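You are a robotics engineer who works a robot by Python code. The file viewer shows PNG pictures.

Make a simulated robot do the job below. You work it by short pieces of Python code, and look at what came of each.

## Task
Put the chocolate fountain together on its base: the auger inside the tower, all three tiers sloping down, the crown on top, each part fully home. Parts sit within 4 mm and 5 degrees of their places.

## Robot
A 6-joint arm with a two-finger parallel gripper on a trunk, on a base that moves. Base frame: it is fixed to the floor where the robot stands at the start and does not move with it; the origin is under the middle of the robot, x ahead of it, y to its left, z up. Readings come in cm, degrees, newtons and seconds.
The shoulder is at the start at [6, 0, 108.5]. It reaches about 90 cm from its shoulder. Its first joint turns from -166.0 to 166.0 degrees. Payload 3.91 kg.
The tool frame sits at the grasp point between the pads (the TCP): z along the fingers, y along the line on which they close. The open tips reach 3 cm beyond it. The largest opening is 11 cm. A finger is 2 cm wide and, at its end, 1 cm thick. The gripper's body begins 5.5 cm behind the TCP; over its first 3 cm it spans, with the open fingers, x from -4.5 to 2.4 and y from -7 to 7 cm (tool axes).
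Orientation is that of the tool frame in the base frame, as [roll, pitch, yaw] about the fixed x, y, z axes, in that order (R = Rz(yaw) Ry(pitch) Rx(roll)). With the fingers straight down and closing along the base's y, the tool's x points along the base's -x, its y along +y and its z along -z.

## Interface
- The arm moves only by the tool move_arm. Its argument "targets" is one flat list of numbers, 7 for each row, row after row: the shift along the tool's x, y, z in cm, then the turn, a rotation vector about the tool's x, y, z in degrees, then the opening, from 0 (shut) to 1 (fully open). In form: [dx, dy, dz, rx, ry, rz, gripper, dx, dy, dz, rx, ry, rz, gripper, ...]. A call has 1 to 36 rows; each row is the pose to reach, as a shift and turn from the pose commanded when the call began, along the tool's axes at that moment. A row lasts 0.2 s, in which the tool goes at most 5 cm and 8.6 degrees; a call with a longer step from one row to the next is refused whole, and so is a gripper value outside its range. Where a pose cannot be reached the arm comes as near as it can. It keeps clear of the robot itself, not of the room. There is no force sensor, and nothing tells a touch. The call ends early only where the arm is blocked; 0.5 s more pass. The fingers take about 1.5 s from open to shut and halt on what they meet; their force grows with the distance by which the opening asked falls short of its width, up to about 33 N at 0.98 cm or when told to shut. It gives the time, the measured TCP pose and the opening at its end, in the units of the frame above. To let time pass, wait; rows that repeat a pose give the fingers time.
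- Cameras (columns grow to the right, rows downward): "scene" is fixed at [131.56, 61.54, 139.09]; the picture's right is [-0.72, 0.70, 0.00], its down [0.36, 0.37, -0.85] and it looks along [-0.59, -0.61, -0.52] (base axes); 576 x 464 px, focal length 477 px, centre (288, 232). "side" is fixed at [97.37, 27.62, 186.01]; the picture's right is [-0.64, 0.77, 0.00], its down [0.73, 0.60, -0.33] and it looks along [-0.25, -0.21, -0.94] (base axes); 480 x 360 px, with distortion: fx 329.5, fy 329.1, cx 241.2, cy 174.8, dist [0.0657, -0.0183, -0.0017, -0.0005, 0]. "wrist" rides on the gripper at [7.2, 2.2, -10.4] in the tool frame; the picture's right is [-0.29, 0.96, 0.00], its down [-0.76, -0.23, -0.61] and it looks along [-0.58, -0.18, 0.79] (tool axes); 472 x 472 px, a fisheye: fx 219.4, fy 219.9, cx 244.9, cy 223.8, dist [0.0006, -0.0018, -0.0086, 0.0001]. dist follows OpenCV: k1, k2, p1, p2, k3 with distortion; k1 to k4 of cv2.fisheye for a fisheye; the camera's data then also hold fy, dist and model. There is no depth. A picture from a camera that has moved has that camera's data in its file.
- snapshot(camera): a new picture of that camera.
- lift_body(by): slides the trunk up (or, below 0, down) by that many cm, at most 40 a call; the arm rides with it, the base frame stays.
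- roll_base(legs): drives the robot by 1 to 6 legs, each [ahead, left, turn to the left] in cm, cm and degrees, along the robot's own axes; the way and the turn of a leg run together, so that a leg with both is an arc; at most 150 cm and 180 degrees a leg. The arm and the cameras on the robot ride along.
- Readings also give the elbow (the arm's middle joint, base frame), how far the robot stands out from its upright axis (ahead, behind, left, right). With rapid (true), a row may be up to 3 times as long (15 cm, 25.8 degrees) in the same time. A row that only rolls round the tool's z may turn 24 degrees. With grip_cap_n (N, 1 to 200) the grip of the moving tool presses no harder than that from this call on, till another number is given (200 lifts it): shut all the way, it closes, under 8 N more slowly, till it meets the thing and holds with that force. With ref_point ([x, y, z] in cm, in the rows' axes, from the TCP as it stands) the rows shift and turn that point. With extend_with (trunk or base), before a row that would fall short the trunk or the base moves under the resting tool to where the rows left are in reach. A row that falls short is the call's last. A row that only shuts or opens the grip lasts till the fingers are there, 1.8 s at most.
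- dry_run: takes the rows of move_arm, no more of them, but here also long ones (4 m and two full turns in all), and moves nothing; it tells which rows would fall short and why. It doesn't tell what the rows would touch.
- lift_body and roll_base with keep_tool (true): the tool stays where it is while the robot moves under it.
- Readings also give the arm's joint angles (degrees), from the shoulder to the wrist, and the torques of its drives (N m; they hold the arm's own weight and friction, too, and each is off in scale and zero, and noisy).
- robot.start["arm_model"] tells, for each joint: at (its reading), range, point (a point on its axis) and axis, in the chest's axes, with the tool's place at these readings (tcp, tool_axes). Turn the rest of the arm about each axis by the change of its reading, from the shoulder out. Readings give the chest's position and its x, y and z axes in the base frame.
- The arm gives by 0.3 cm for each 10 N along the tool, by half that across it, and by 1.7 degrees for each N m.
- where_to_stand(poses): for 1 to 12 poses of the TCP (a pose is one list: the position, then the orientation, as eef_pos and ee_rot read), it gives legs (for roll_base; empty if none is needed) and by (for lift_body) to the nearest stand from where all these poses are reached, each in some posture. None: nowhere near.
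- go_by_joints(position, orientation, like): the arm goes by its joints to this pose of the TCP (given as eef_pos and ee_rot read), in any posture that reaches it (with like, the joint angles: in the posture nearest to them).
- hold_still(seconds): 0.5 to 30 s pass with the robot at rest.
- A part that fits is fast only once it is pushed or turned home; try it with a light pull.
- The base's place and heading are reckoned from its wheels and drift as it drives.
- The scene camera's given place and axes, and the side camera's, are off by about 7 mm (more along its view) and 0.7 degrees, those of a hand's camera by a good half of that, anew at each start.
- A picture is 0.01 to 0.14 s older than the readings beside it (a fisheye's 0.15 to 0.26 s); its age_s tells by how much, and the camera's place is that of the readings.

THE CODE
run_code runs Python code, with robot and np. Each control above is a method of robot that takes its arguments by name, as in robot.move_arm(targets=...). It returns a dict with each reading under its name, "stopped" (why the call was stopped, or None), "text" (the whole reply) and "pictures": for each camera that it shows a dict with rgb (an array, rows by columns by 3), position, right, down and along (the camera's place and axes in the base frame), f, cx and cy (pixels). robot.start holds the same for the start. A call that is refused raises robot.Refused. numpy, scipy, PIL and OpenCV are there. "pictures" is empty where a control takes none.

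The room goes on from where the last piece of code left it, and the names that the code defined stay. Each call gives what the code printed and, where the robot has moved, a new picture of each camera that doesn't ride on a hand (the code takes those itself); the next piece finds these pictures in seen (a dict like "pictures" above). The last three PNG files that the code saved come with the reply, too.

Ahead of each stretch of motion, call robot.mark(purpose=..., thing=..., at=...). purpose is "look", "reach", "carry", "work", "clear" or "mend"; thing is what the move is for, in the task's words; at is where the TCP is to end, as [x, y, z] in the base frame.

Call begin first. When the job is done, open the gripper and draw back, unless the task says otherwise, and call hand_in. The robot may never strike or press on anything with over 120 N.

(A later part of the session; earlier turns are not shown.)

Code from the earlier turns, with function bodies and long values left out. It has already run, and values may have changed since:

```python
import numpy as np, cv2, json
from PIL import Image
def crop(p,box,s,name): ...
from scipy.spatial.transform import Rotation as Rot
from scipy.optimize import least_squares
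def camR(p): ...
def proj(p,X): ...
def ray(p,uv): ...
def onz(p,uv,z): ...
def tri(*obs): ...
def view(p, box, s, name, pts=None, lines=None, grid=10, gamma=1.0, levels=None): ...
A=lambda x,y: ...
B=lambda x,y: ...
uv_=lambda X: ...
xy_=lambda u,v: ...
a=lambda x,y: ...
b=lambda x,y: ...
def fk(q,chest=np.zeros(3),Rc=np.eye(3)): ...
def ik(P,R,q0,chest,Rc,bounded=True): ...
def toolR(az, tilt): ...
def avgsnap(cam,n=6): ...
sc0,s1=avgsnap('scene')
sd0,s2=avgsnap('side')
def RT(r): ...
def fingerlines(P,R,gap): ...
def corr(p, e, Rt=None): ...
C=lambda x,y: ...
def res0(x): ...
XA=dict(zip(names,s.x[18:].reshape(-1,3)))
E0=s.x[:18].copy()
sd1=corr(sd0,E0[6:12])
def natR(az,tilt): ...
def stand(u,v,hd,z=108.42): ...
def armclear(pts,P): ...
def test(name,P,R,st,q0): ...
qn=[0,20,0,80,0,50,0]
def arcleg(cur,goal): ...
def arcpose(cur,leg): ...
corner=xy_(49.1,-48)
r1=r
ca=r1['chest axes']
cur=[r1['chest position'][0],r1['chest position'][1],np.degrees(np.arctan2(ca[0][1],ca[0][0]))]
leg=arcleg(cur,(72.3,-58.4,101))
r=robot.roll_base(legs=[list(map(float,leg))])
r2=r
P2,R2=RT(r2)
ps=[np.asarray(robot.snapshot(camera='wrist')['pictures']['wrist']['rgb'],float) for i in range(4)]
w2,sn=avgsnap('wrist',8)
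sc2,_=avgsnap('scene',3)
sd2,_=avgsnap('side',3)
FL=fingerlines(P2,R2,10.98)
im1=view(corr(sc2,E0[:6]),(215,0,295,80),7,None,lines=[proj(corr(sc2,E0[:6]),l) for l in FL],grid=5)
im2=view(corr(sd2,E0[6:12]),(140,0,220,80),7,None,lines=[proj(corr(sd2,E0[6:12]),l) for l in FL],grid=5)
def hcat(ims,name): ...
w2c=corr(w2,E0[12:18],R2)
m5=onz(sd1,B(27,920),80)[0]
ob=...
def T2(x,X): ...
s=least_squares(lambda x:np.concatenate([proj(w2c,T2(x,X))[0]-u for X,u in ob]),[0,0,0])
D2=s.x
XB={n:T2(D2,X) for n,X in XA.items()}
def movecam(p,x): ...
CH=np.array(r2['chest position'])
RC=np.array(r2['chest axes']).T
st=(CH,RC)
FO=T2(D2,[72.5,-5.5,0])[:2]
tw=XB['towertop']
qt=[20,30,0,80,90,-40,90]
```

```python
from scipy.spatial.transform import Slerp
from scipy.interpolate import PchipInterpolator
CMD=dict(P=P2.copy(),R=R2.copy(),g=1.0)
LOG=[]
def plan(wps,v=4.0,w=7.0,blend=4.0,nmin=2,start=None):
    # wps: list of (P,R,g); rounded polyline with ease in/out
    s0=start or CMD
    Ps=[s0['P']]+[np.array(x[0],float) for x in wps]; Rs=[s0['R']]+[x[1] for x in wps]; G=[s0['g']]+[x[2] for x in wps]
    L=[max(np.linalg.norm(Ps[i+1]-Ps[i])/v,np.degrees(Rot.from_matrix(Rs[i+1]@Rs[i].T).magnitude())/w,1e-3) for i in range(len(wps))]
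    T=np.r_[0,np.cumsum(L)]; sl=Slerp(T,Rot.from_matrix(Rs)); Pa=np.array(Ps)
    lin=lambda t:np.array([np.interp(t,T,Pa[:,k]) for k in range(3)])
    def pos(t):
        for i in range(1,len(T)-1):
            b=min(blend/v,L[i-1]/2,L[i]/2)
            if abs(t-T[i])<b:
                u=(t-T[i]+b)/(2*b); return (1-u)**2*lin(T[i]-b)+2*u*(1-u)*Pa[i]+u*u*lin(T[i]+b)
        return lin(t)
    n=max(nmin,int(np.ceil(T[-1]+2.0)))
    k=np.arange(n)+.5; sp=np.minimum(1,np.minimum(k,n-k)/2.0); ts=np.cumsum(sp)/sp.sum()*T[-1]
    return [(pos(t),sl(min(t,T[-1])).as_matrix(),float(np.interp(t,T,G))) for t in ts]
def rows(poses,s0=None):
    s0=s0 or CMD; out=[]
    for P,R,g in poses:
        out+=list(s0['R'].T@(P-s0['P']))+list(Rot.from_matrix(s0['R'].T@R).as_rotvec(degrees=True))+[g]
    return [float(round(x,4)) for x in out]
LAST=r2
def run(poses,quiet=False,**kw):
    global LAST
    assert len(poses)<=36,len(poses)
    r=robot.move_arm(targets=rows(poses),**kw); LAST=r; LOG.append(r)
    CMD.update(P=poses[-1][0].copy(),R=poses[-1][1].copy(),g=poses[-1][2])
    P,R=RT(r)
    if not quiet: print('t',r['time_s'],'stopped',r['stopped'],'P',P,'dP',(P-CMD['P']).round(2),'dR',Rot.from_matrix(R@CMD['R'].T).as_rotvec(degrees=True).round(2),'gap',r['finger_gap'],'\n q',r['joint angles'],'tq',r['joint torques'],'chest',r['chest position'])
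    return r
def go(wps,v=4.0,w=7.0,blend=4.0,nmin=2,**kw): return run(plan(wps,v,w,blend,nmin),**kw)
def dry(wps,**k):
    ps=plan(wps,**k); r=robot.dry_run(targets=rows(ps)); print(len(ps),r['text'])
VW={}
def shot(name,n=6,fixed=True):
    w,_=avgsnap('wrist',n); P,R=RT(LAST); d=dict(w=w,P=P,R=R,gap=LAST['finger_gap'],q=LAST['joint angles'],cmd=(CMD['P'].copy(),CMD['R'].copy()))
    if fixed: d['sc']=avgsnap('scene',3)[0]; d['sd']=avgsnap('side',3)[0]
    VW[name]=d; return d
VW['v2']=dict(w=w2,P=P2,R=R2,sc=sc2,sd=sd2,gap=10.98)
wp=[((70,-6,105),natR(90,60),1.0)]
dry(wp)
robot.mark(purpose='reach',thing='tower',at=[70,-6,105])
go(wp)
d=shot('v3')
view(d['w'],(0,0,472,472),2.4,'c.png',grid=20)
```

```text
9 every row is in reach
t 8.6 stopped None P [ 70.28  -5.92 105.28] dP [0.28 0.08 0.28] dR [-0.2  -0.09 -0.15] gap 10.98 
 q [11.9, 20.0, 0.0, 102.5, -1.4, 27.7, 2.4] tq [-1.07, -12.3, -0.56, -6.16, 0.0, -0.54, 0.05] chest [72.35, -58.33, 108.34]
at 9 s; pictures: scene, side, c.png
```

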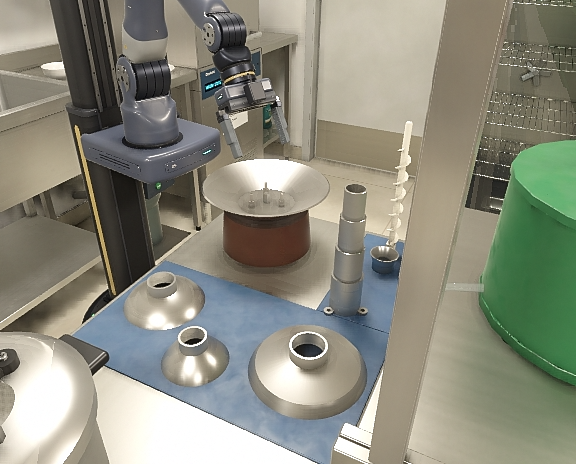

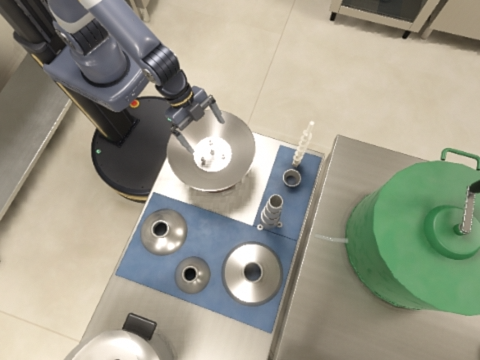

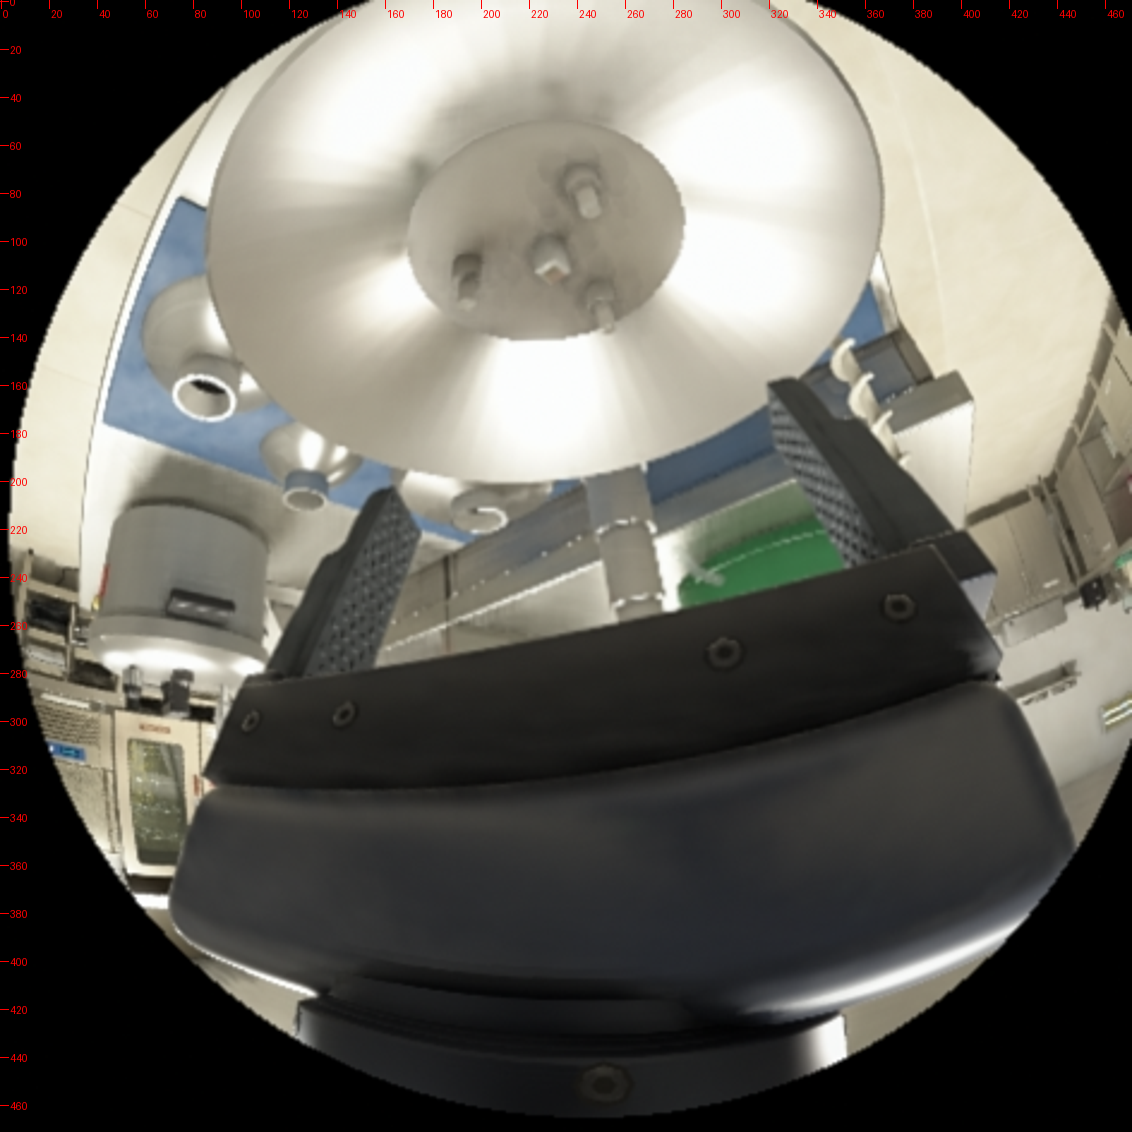

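```python
w3=VW['v3']['w']; print({k:v for k,v in w3.items() if k!='rgb'}); print(LAST['ee_rot'])
view(w3,(180,55,265,145),13,'a.png',grid=5,levels=(90,240))
sc3=movecam(corr(VW['v3']['sc'],E0[:6]),D2); sd3=movecam(corr(VW['v3']['sd'],E0[6:12]),D2)
FL=fingerlines(VW['v3']['P'],VW['v3']['R'],10.98)
view(sc3,(200,40,310,170),8,'b.png',lines=[proj(sc3,l) for l in FL],grid=10)
view(sd3,(150,70,240,170),10,'c.png',lines=[proj(sd3,l) for l in FL],grid=10)
```

```text
{'position': array([ 68.03, -17.33, 110.85]), 'right': array([-0.9562,  0.2557,  0.1426]), 'down': array([0.2304, 0.3567, 0.9054]), 'along': array([ 0.1807,  0.8985, -0.4001]), 'f': 219.4, 'cx': 244.9, 'cy': 223.8, 'fy': 219.9, 'dist': array([ 0.0006, -0.0018, -0.0086,  0.0001]), 'model': 'fisheye', 'age_s': 0.256}
[-179.9, 29.8, -90.1]
at 9 s; pictures: a.png, b.png, c.png
```

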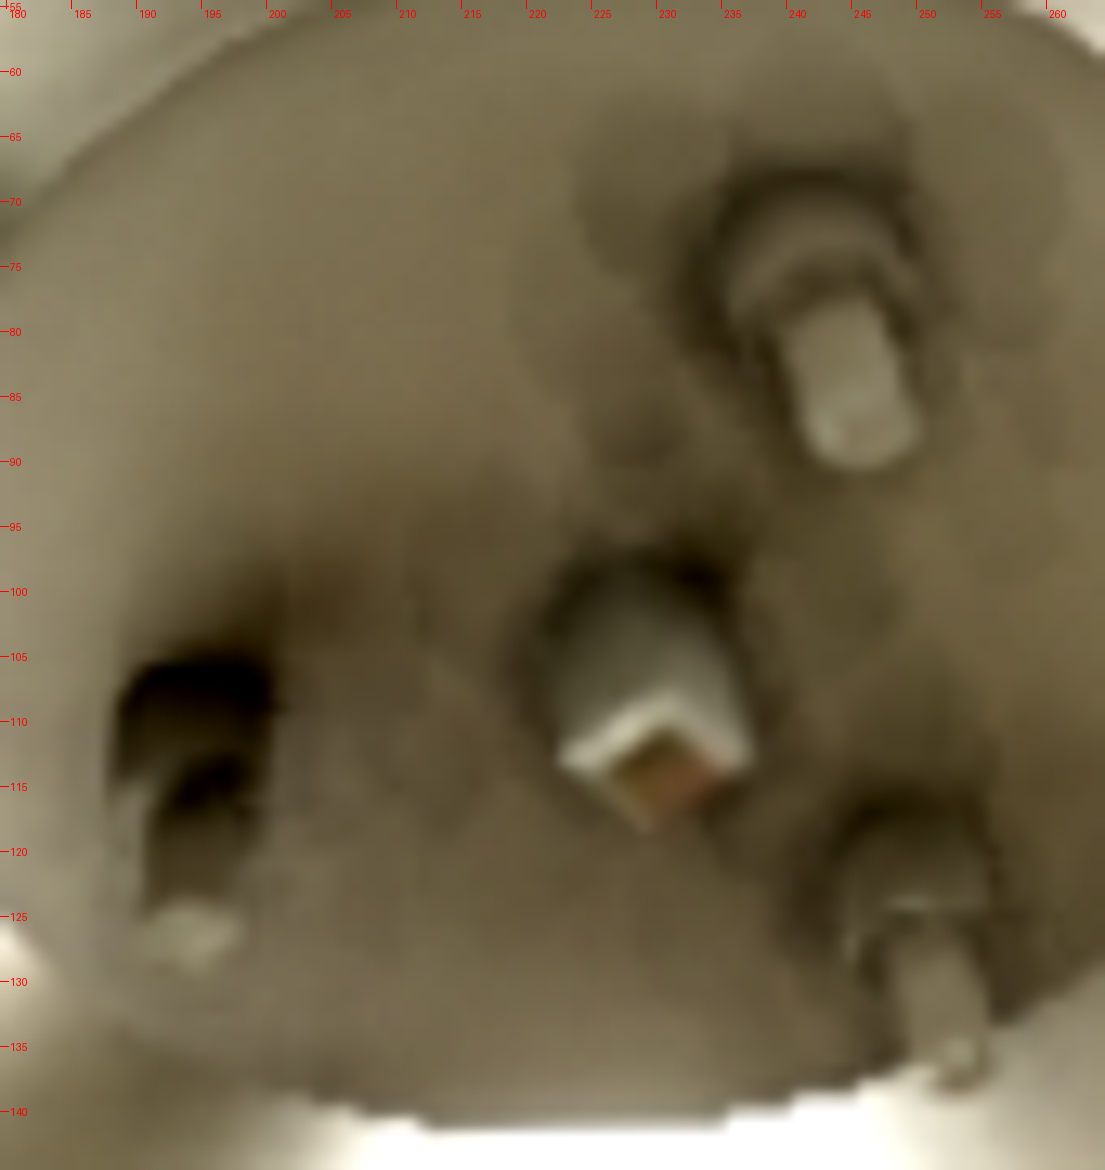

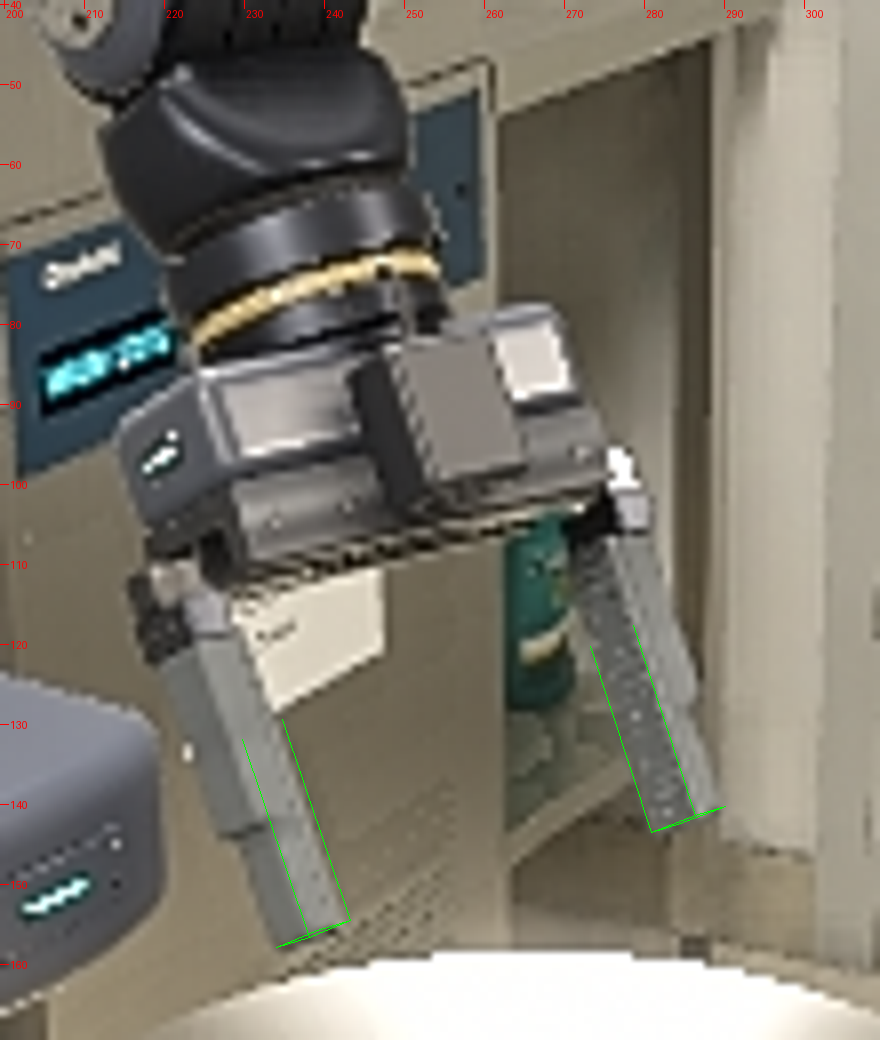

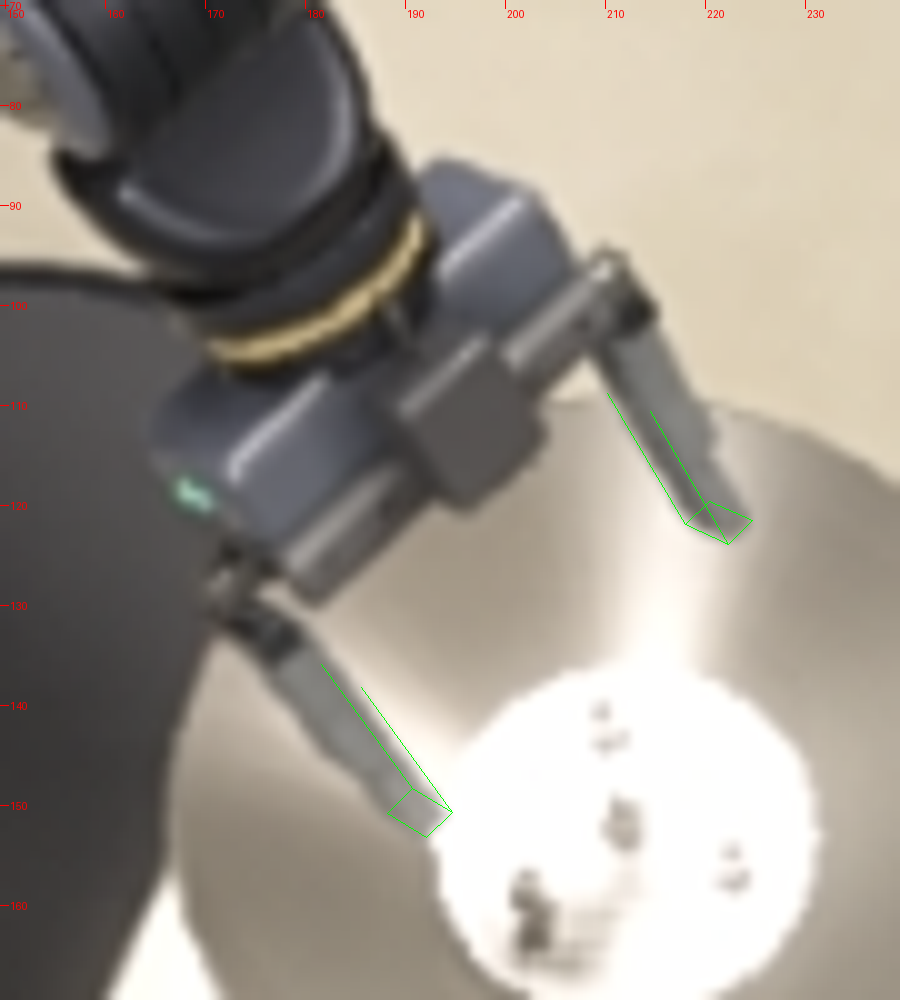

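```python
robot.mark(purpose='reach',thing='tower',at=[72.2,15,104])
go([((72.2,15,104),natR(90,60),1.0)])
d=shot('v4')
view(d['w'],(0,0,472,472),2.4,'c.png',grid=20)
```

```text
t 11.3 stopped None P [ 72.43  15.16 104.17] dP [0.23 0.16 0.17] dR [-0.2  -0.09 -0.15] gap 10.98 
 q [14.5, 49.7, 0.0, 56.5, 0.8, 43.9, -1.7] tq [-1.2, -21.78, -0.7, -7.28, 0.03, -0.59, 0.05] chest [72.4, -58.13, 108.49]
at 11 s; pictures: scene, side, c.png
```

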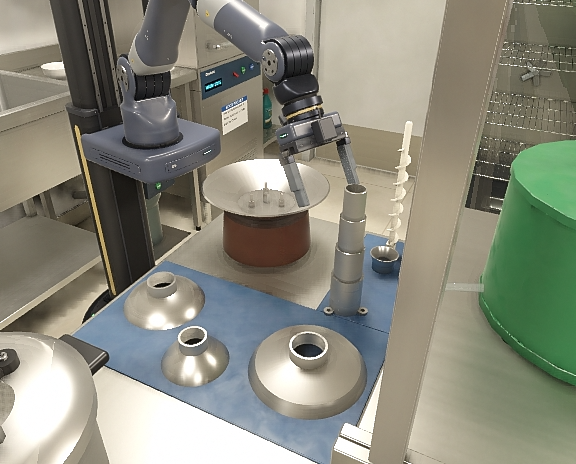

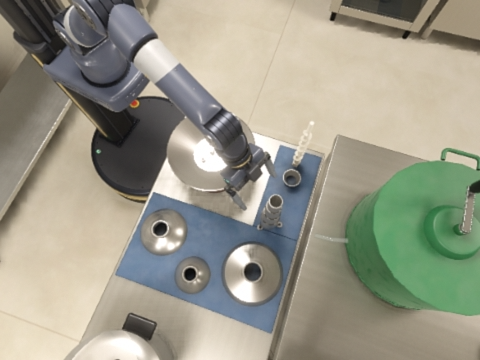

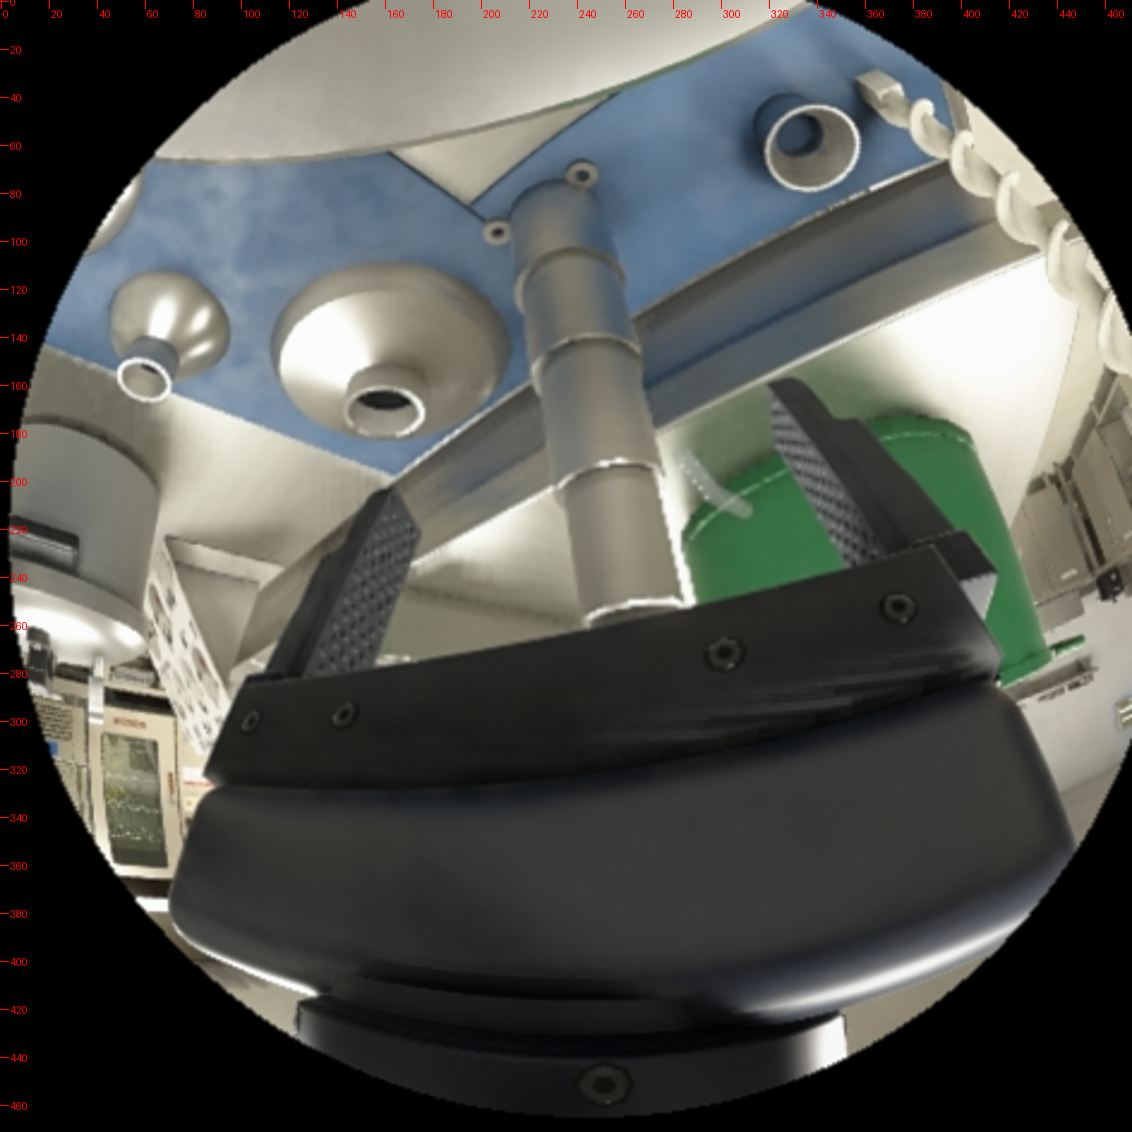

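```python
CMD['P']=CMD['P']+np.array([.24,.13,.2]); CMD['R']=Rot.from_rotvec([-.2,-.09,-.15],degrees=True).as_matrix()@CMD['R']
w4=VW['v4']['w']
view(w4,(185,55,275,125),13,'a.png',grid=5)
view(w4,(305,15,405,90),12,'b.png',grid=5)
view(w4,(205,150,305,275),9,'c.png',grid=10)
```

```text
at 11 s; pictures: a.png, b.png, c.png
```

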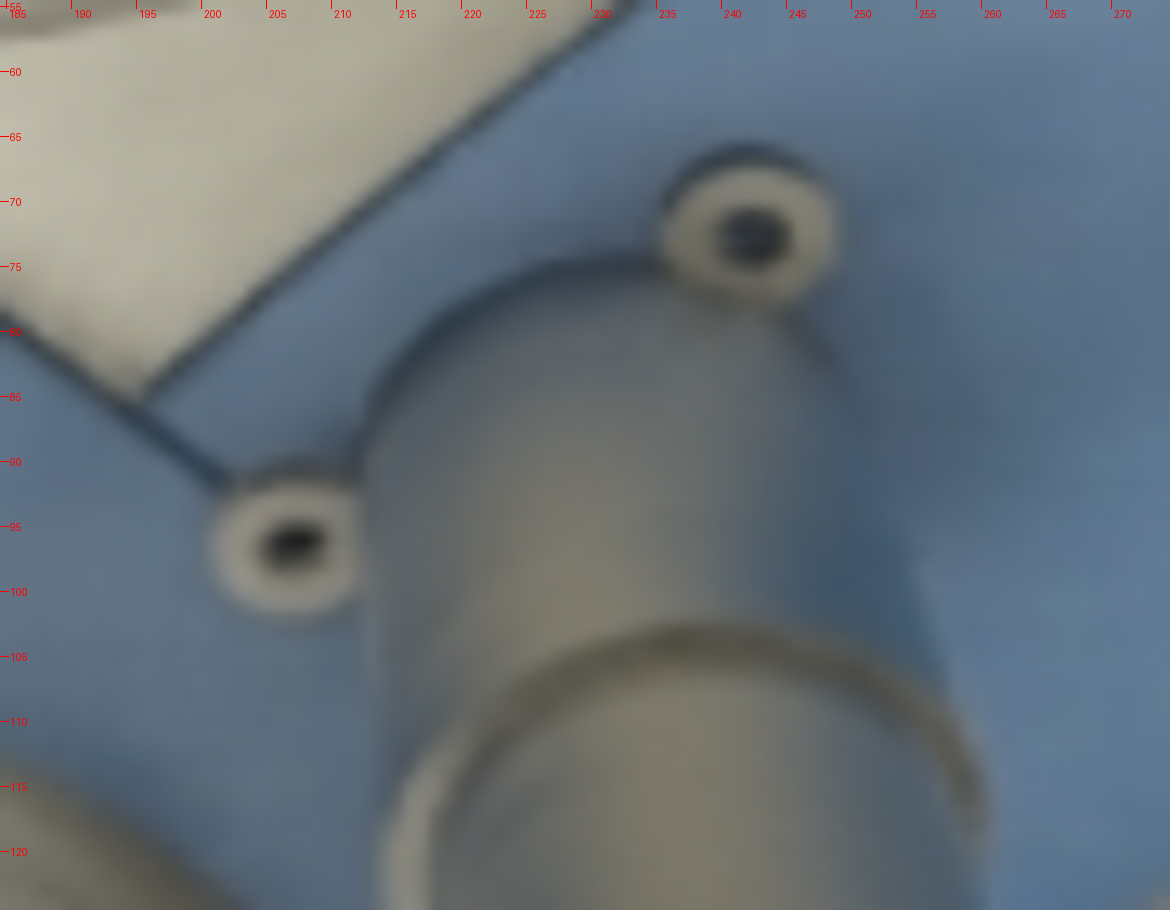

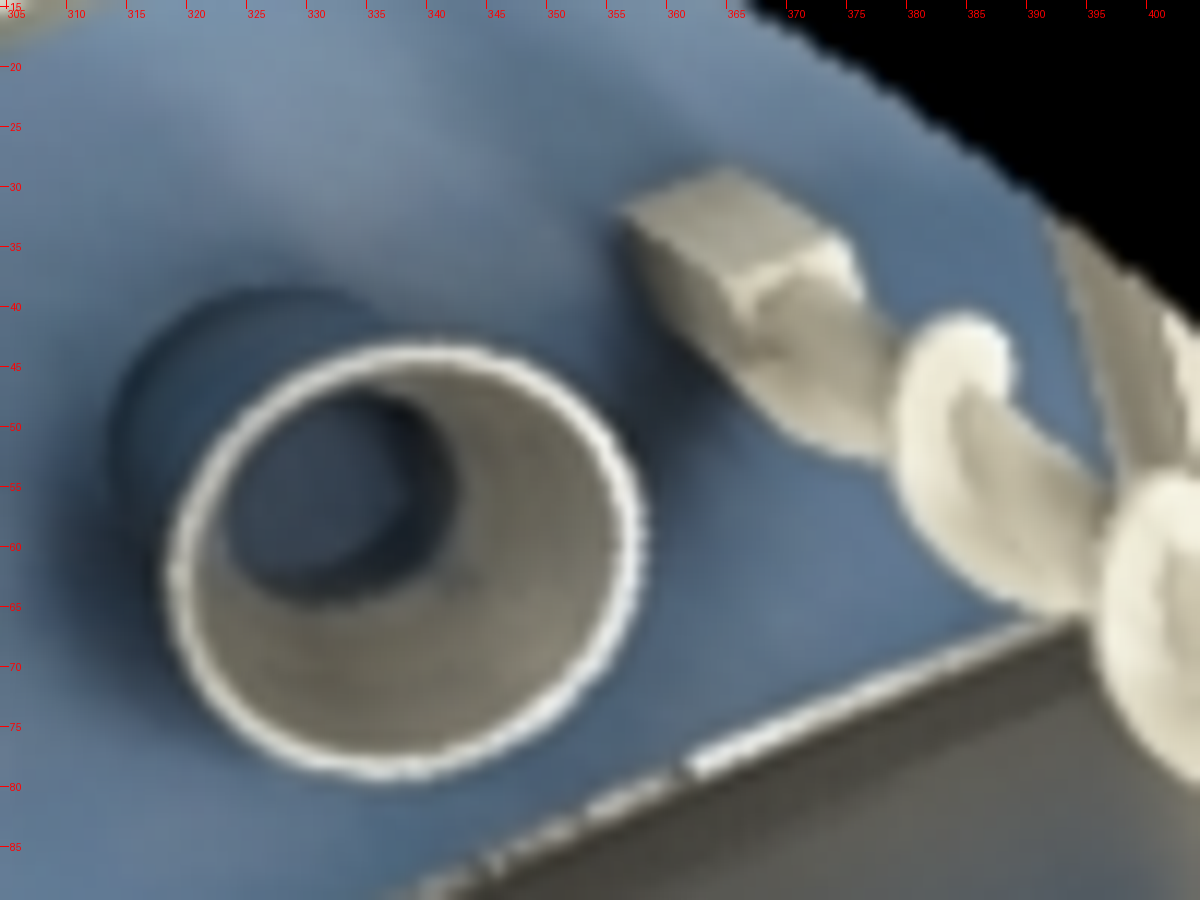

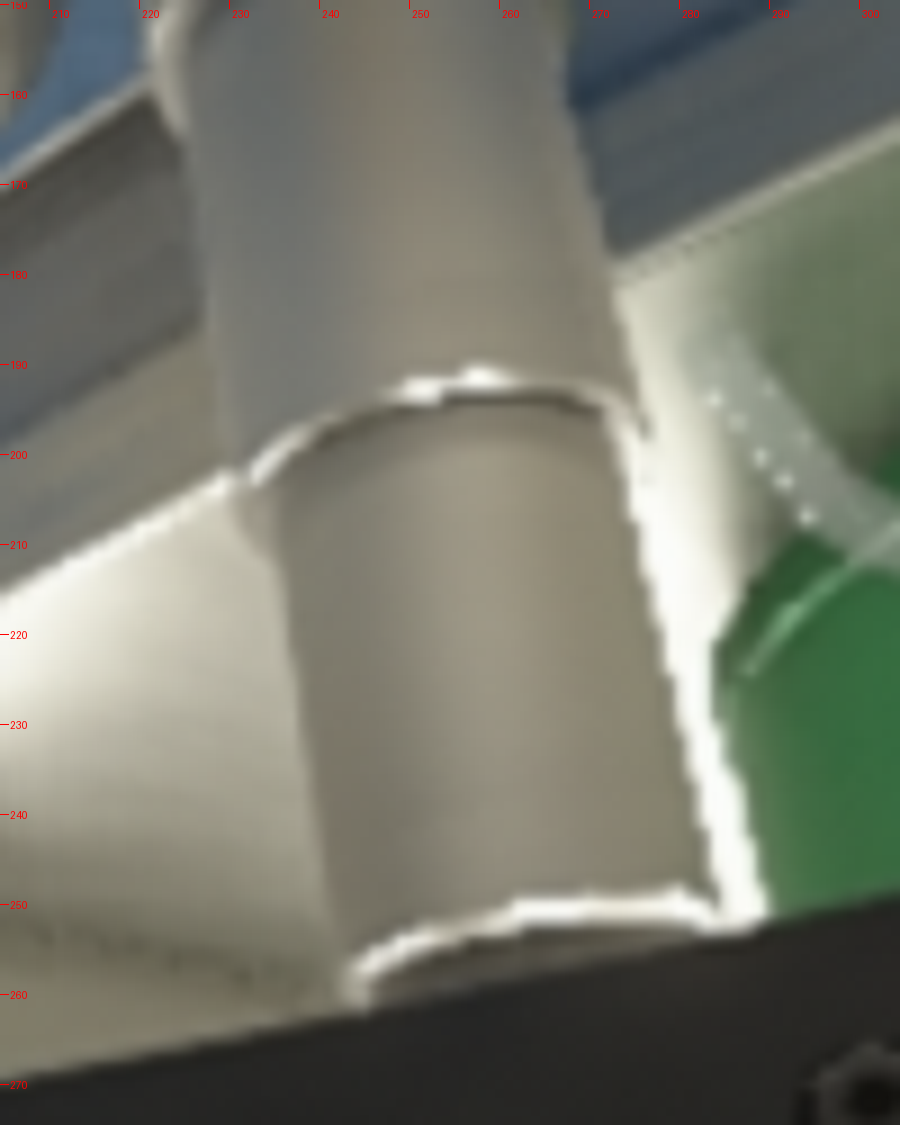

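```python
from scipy.ndimage import map_coordinates, gaussian_filter1d
def circ(c,r,a,Rb=None):
    a=np.radians(np.atleast_1d(a)); L=np.stack([r*np.cos(a),r*np.sin(a),0*a],1)
    return np.array(c,float)+(L if Rb is None else L@Rb.T)
def sample(p,uv):
    im=np.asarray(p['rgb'],float)
    return np.stack([map_coordinates(im[:,:,k],[uv[...,1],uv[...,0]],order=1,mode='nearest') for k in range(3)],-1)
def findedge(p,u0,nrm,mode,sr=2.5,thr=4):
    t=np.arange(-sr-2,sr+2.01,.1); out=[]
    for u,n in zip(u0,nrm):
        if not(3<u[0]<p['rgb'].shape[1]-3 and 3<u[1]<p['rgb'].shape[0]-3): continue
        c=sample(p,u+t[:,None]*n); g=c.mean(1)
        if mode=='ridge': f=-gaussian_filter1d(g,9,order=2)*100
        elif mode=='dark': f=gaussian_filter1d(g,7,order=2)*100
        elif mode=='edge': f=np.linalg.norm(gaussian_filter1d(c,5,axis=0,order=1),axis=1)*10/1.7
        elif mode=='up': f=gaussian_filter1d(g,5,order=1)*10
        elif mode=='down': f=-gaussian_filter1d(g,5,order=1)*10
        elif mode=='blue': f=gaussian_filter1d((c[:,2]-c[:,0]),5,order=1)*10
        m=np.abs(t)<=sr; i=np.argmax(np.where(m,f,-1e9))
        if f[i]>thr and abs(t[i])<sr-.15: out.append(u+t[i]*n)
    return np.array(out).reshape(-1,2)
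def circedge(p,c,r,angs,mode,sr=2.5,thr=4,Rb=None):
    u=proj(p,circ(c,r,angs,Rb)); tg=proj(p,circ(c,r,np.array(angs)+.5,Rb))-u; n=np.stack([tg[:,1],-tg[:,0]],1); n/=np.linalg.norm(n,axis=1)[:,None]
    o=proj(p,circ(c,r*1.02,angs,Rb))-u; n*=np.sign((n*o).sum(1))[:,None]
    return findedge(p,u,n,mode,sr,thr)
AG=np.arange(0,360.1,3.)
def circres(p,c,r,uv,Rb=None):
    U=proj(p,circ(c,r,AG,Rb)); A_=U[:-1]; D=U[1:]-A_; L2=(D*D).sum(1)
    W=uv[:,None,:]-A_[None]; t=np.clip((W*D).sum(2)/L2,0,1); d=np.linalg.norm(W-t[...,None]*D,axis=2); i=d.argmin(1); k=np.arange(len(uv))
    return (W[k,i,0]*D[i,1]-W[k,i,1]*D[i,0])/np.sqrt(L2[i])
def cylres(p,c,ax,r,uv):
    d=ray(p,uv); o=np.array(p['position']); n=np.cross(d,ax); nn=np.linalg.norm(n,axis=1); n/=nn[:,None]
    dist=np.abs(n@(np.array(c)-o)); w=np.array(c)-o; rng=np.linalg.norm(w-ax*(w@ax))/nn
    return (dist-r)/rng*p['f']
SCB=movecam(corr(sc0,E0[:6]),D2); SDB=movecam(corr(sd0,E0[6:12]),D2)
M={}
def setp(**k):
    for a_,b_ in k.items(): M[a_]=np.atleast_1d(np.array(b_,float))
setp(esc=np.zeros(6),esd=np.zeros(6),ew=E0[12:18],F=FO,rim=(94.8,12.4),flo=(90.9,5.9),pin=(3.6,-4.5,94.0,92.1),
     T=XB['towertop'][:2],ttop=(104.7,1.72),lug=(3.6,-8,80.6),ts1=(86.6,2.75),ts2=(92.8,2.4),ts3=(99.2,2.1),trt=1.85,
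     big=(*XB['big'],2.8),mid=(*XB['mid'],2.5),small=(*XB['small'],2.2),crown=(*XB['crown'],2.75),zm=80.0,
     bigb=(80,9.3),midb=(80,7.6),smallb=(80,5.6),aug=XB['auger'],fing=(0,0,0))
for n in ('m1','m2','m3','m4'): M[n]=XB[n][:2].copy()
M['m5']=T2(D2,m5)[:2]
def cam(v,M=None):
    M=M or globals()['M']
    if v=='sc': return corr(SCB,M['esc'])
    if v=='sd': return corr(SDB,M['esd'])
    if v.endswith('.sc') or v.endswith('.sd'):
        q=cam(v[-2:],M); q['rgb']=VW[v[:-3]][v[-2:]]['rgb']; return q
    d=VW[v]; q=corr(d['w'],M['ew'],d['R'])
    if 'e_'+v in M:
        e=M['e_'+v]; q=corr(q,e)
    return q
CIR={'rim':lambda M:((*M['F'],M['rim'][0]),M['rim'][1]),'flo':lambda M:((*M['F'],M['flo'][0]),M['flo'][1]),
 'ttop':lambda M:((*M['T'],M['ttop'][0]),M['ttop'][1])}
for n in ('ts1','ts2','ts3'): CIR[n]=(lambda n:lambda M:((*M['T'],M[n][0]),M[n][1]))(n)
for n in ('big','mid','small','crown'): CIR[n]=(lambda n:lambda M:(M[n][:3],M[n][3]))(n)
for n in ('big','mid','small'): CIR[n+'b']=(lambda n:lambda M:((*M[n][:2],M[n+'b'][0]),M[n+'b'][1]))(n)
PNT={}
for k in range(3):
    PNT['pin%d'%k]=(lambda k:lambda M:circ((*M['F'],M['pin'][2]),M['pin'][0],M['pin'][1]+120*k)[0])(k)
    PNT['lug%d'%k]=(lambda k:lambda M:circ((*M['T'],M['lug'][2]),M['pin'][0],M['lug'][1]+120*k)[0])(k)
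for n in ('m1','m2','m3','m4','m5'): PNT[n]=(lambda n:lambda M:np.r_[M[n],M['zm']])(n)
PNT['aug']=lambda M:M['aug']
def overlay(v,box,s,name,cs=None,ps=None,extra=None,**k):
    p=cam(v); L=[proj(p,circ(*CIR[n](M),AG)) for n in (cs if cs is not None else CIR)]
    P_=[proj(p,PNT[n](M))[0] for n in (ps if ps is not None else PNT)]
    if extra is not None: P_+=list(extra)
    return view(p,box,s,name,pts=P_,lines=L,**k)
overlay('sc',(110,140,420,430),4,'a.png')
overlay('v3',(30,0,400,280),3.4,'b.png')
overlay('v4',(30,0,400,280),3.4,'c.png')
```

```text
at 11 s; pictures: a.png, b.png, c.png
```

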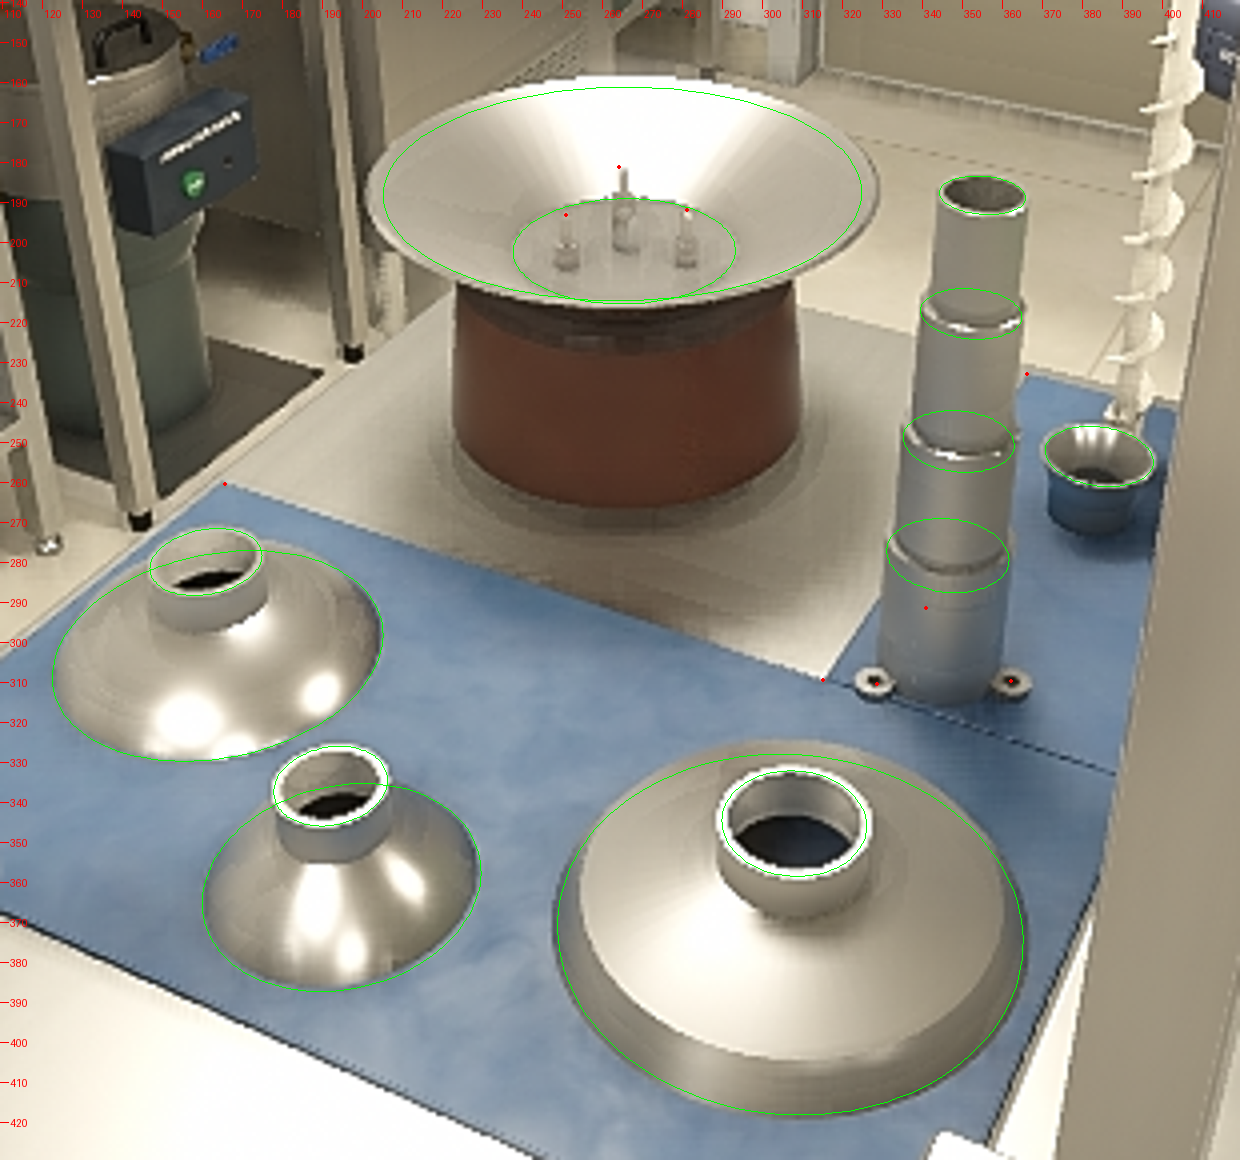

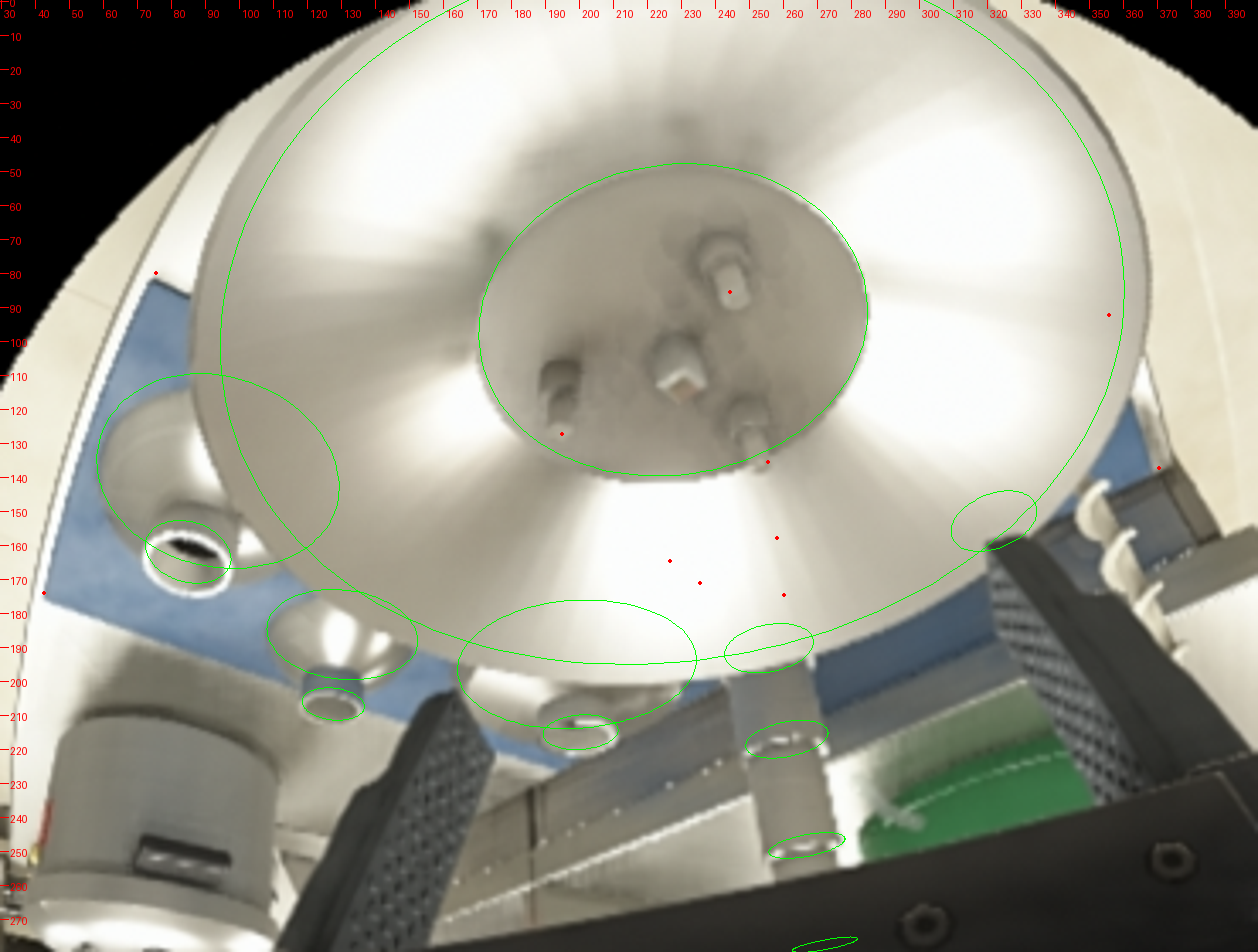

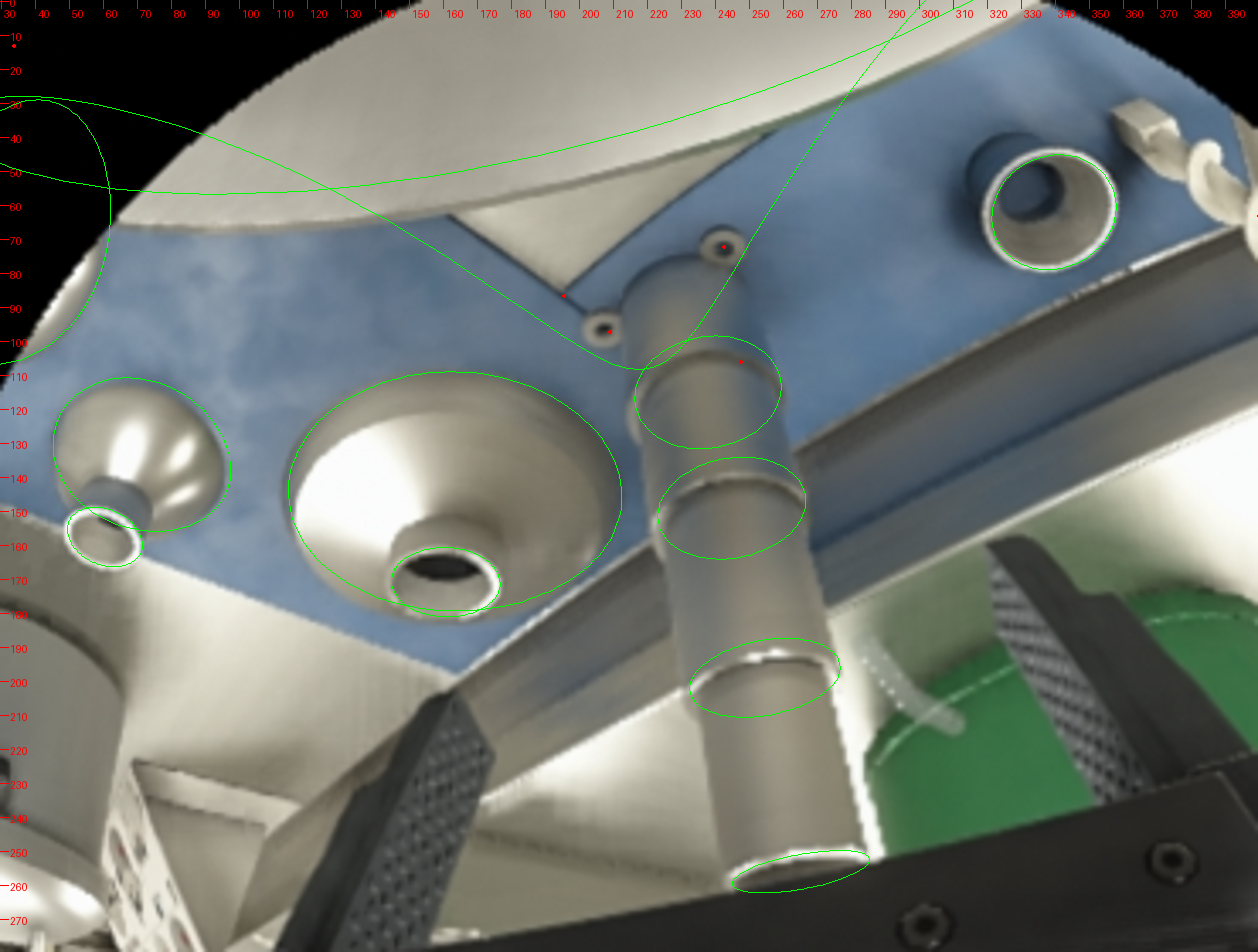

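```python
setp(rim=(94.9,13.25),ts1=(87.5,2.6),ts2=(93.6,2.3),ts3=(99.7,2.0),bigb=(80.05,9.5),smallb=(80.05,5.5),midb=(80.05,7.55))
M['big'][3]=2.9; M['crown'][3]=2.85
OBP=[('sc','lug0',(328.0,309.7),.35),('sc','lug1',(362.2,309.8),.35),('sd','lug0',(259.6,226.5),.35),('sd','lug1',(278.8,224.0),.35),
('v4','lug0',(206.9,96.6),.3),('v4','lug2',(242.3,72.8),.3),
('v3','pin0',(194.2,126.6),.5),('v3','pin1',(253.0,135.8),.6),('v3','pin2',(246.0,87.4),.5),
('sc','pin0',(251.0,193.2),.6),('sc','pin1',(281.2,192.9),.6),('sc','pin2',(265.4,182.5),.5),
('sd','pin0',(202.4,158.2),.5),('sd','pin1',(222.7,154.5),.5),('sd','pin2',(209.6,140.4),.5),
('sc','m1',A(232,563),.8),('sd','m1',B(220,511),.6),('v2','m1',(114.8,180.5),.6),('v3','m1',(74.2,81.3),.8),
('sc','m2',(315.3,309.6),.6),('sd','m2',(252.3,225.5),.6),('v4','m2',(194.6,86.2),.6),
('sc','m3',(366.2,233.3),.8),('sd','m3',(279.6,144.3),.6),('v2','m3',(275,233.2),.7),
('sd','m5',B(27,920),.6),('v2','m5',(70.2,218.8),.7),('v3','m5',(42.3,175.7),.8),
('sc','aug',(408.8,121.8),.6),('sd','aug',(311.5,122.6),.5)]
def facing(v,c):
    o=np.array(cam(v)['position']); return np.degrees(np.arctan2(o[1]-c[1],o[0]-c[0]))
def rng(v,n,a0,a1,step=6): return facing(v,CIR[n](M)[0])+np.arange(a0,a1+.1,step)
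SPEC=[('sc','rim',(75,285,5),'edge'),('sd','rim',(70,290,5),'edge'),('v2','rim',(60,130,5),'edge'),('v2','rim',(-100,-60,5),'edge'),('v3','rim',(60,300,4),'edge'),
('sd','flo',(0,354,8),'down'),('v3','flo',(0,354,6),'edge'),('sc','flo',(130,230,6),'up'),
('sd','ttop',(0,350,15),'ridge'),('v4','ttop',(-70,70,10),'ridge'),('sc','ttop',(-60,60,15),'ridge'),
('sc','big',(0,350,10),'ridge'),('sc','small',(0,350,12),'ridge'),('sc','crown',(0,350,12),'ridge'),
('sd','big',(0,350,15),'ridge'),('sd','mid',(0,350,15),'ridge'),('sd','small',(0,350,15),'ridge'),('sd','crown',(0,350,15),'ridge'),
('v2','mid',(0,350,15),'ridge'),('v3','mid',(0,350,12),'ridge'),('v4','big',(0,350,10),'ridge'),('v4','small',(0,350,12),'ridge'),('v4','crown',(0,350,10),'ridge'),
('sc','bigb',(-100,100,6),'blue'),('sc','midb',(-100,100,8),'blue'),('sc','smallb',(-100,100,8),'blue'),
('sd','bigb',(0,354,8),'blue'),('sd','midb',(-120,120,10),'blue'),('sd','smallb',(-120,120,10),'blue'),
('v4','bigb',(-100,100,6),'blue'),('v4','smallb',(-100,100,8),'blue'),
('v4','ts1',(-70,70,10),'dark'),('v4','ts2',(-50,50,10),'dark'),('v4','ts3',(-50,50,10),'ridge'),
('sc','ts1',(-50,50,10),'dark'),('sc','ts2',(-50,50,10),'ridge'),('sc','ts3',(-50,50,10),'ridge')]
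def extract(spec,sr):
    out=[]
    for v,n,ar,mode in spec:
        uv=circedge(cam(v),*CIR[n](M),rng(v,n,*ar),mode,sr,thr=2.5)
        if len(uv)>2: out.append((v,n,uv))
    return out
# fingers seen by the fixed cameras (tool point, pixel) and by the wrist camera
OBT=[('v3','sc',(0,-6,3),(238.0,157.0),.7),('v3','sc',(0,6,3),(285.0,142.3),.7),('v2','sc',(0,-6,3),(238.8,69.0),.7),('v2','sc',(0,6,3),(271.8,59.8),.9)]
OBW=[((1,5.49,3),(319,159.5)),((-1,5.49,3),(322,185.5)),((1,-5.49,3),(163.5,201.7)),((-1,-5.49,3),(175.5,222))]
PRI={'esc':(np.zeros(6),[1,1,.6,.5,.5,1]),'esd':(np.zeros(6),[1,1,.6,.5,.5,1]),'ew':(np.zeros(6),[.3,.3,.35,.25,.25,.25])}
def addview(v): M['e_'+v]=np.zeros(6); PRI['e_'+v]=(np.zeros(6),[.05,.05,.05,.08,.08,.08])
for v in ('v2','v3','v4'): addview(v)
def resid(M,OBC,split=False):
    cs={}; out=[]
    def g(v):
        if v not in cs: cs[v]=cam(v,M)
        return cs[v]
    for v,n,u,s_ in OBP: out.append((v+':'+n,(proj(g(v),PNT[n](M))[0]-u)/s_))
    for v,n,uv in OBC: out.append((v+':'+n,circres(g(v),*CIR[n](M),uv)/(0.35*max(1,np.sqrt(len(uv)/8)))))
    for v,c,t,u,s_ in OBT: out.append((v+':f'+c,(proj(g(c),VW[v]['P']+VW[v]['R']@np.array(t))[0]-u)/s_))
    d=VW['v3']; pw=corr(d['w'],M['ew'],d['R'])
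    for t,u in OBW: out.append(('wf',(proj(pw,d['P']+d['R']@(np.array(t)+M['fing']*[1,np.sign(t[1]),1]))[0]-u)/.7))
    out.append(('fing',M['fing']/[.05,.08,.12]))
    out.append(('zb',np.array([M[n][0]-M['zm'][0] for n in ('bigb','midb','smallb')])/.15))
    for k,(m,s_) in PRI.items(): out.append(('p'+k,(M[k]-m)/s_))
    return out if split else np.concatenate([o for _,o in out])
def fit(OBC,keys=None,fres=None):
    keys=keys or list(M); sz=[len(M[k]) for k in keys]; x0=np.concatenate([M[k] for k in keys]); fres=fres or resid
    def un(x):
        N=dict(M); i=0
        for k,n in zip(keys,sz): N[k]=x[i:i+n].copy(); i+=n
        return N
    s=least_squares(lambda x:np.r_[fres(un(x),OBC),(x-x0)*.02],x0,loss='soft_l1',max_nfev=25,diff_step=None,x_scale=1.0)
    M.update(un(s.x)); sd_=np.sqrt(np.diag(np.linalg.inv(s.jac.T@s.jac))); return s.cost,un(sd_)
import time; t0=time.time()
for sr in (4,2):
    OBC=extract(SPEC,sr); c,SD=fit(OBC); print(c,time.time()-t0)
for k in M: print(k,M[k].round(2),SD[k].round(2))
print([(n,np.sqrt((o**2).mean()).round(1)) for n,o in resid(M,OBC,True) if np.sqrt((o**2).mean())>1.2])
ex=lambda v:np.vstack([uv for vv,n,uv in OBC if vv==v])
overlay('sc',(110,140,420,430),4,'a.png',extra=ex('sc'))
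overlay('v3',(30,0,400,280),3.4,'b.png',extra=ex('v3'))
overlay('v4',(30,0,400,280),3.4,'c.png',extra=ex('v4'))
```

```text
190.63002733316657 32.3587372303009
129.21733759130296 56.743993520736694
esc [ 0.15 -0.45  0.03  0.11  0.07 -0.27] [0.26 0.3  0.19 0.09 0.1  0.13]
esd [ 0.14 -0.31  0.14  0.16  0.06 -0.25] [0.24 0.27 0.26 0.13 0.13 0.13]
ew [-0.11  0.24  0.43  0.04 -0.49  0.09] [0.09 0.05 0.1  0.1  0.15 0.12]
F [70.08 -3.8 ] [0.07 0.11]
rim [95.1  13.27] [0.1  0.04]
flo [91.06  5.99] [0.1  0.03]
pin [ 3.6  -7.68 93.83 92.1 ] [3.0e-02 5.6e-01 1.1e-01 5.0e+01]
T [72.38 21.96] [0.07 0.14]
ttop [104.79   1.72] [0.09 0.03]
lug [  3.6  -10.73  80.82] [50.    0.61  0.14]
ts1 [87.78  2.54] [0.14 0.06]
ts2 [93.29  1.88] [0.14 0.1 ]
ts3 [99.69  2.1 ] [0.12 0.1 ]
trt [1.85] [50.]
big [88.13 28.51 85.52  2.79] [0.1  0.16 0.13 0.02]
mid [97.29 -0.76 85.65  2.42] [0.11 0.13 0.13 0.02]
small [100.66  15.28  85.55   2.08] [0.12 0.14 0.13 0.02]
crown [57.26 18.73 83.78  2.8 ] [0.1  0.13 0.13 0.02]
zm [80.19] [0.14]
bigb [80.24  9.46] [0.14 0.04]
midb [80.23  7.44] [0.14 0.04]
smallb [80.27  5.43] [0.14 0.03]
aug [ 51.5   16.08 109.71] [0.2  0.18 0.17]
fing [-0.    0.11 -0.05] [0.05 0.07 0.12]
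m1 [ 90.35 -12.88] [0.15 0.16]
m2 [77.1  19.15] [0.11 0.16]
m3 [49.22  7.65] [0.16 0.19]
m4 [43.48 21.17] [50. 50.]
m5 [115.92  -2.45] [0.23 0.2 ]
e_v2 [ 0.06  0.02 -0.    0.02 -0.   -0.03] [0.08 0.05 0.05 0.08 0.07 0.08]
e_v3 [-0.07 -0.05 -0.   -0.09  0.11  0.02] [0.07 0.07 0.04 0.12 0.11 0.07]
e_v4 [-0.01  0.04  0.01  0.11 -0.05 -0.01] [0.05 0.06 0.05 0.13 0.08 0.07]
[('v4:lug0', np.float64(1.9)), ('sd:pin0', np.float64(1.5)), ('sd:pin1', np.float64(1.3)), ('sd:pin2', np.float64(1.5)), ('v2:rim', np.float64(1.5)), ('v4:ts1', np.float64(1.8)), ('v4:ts2', np.float64(1.3))]
at 11 s; pictures: a.png, b.png, c.png
```

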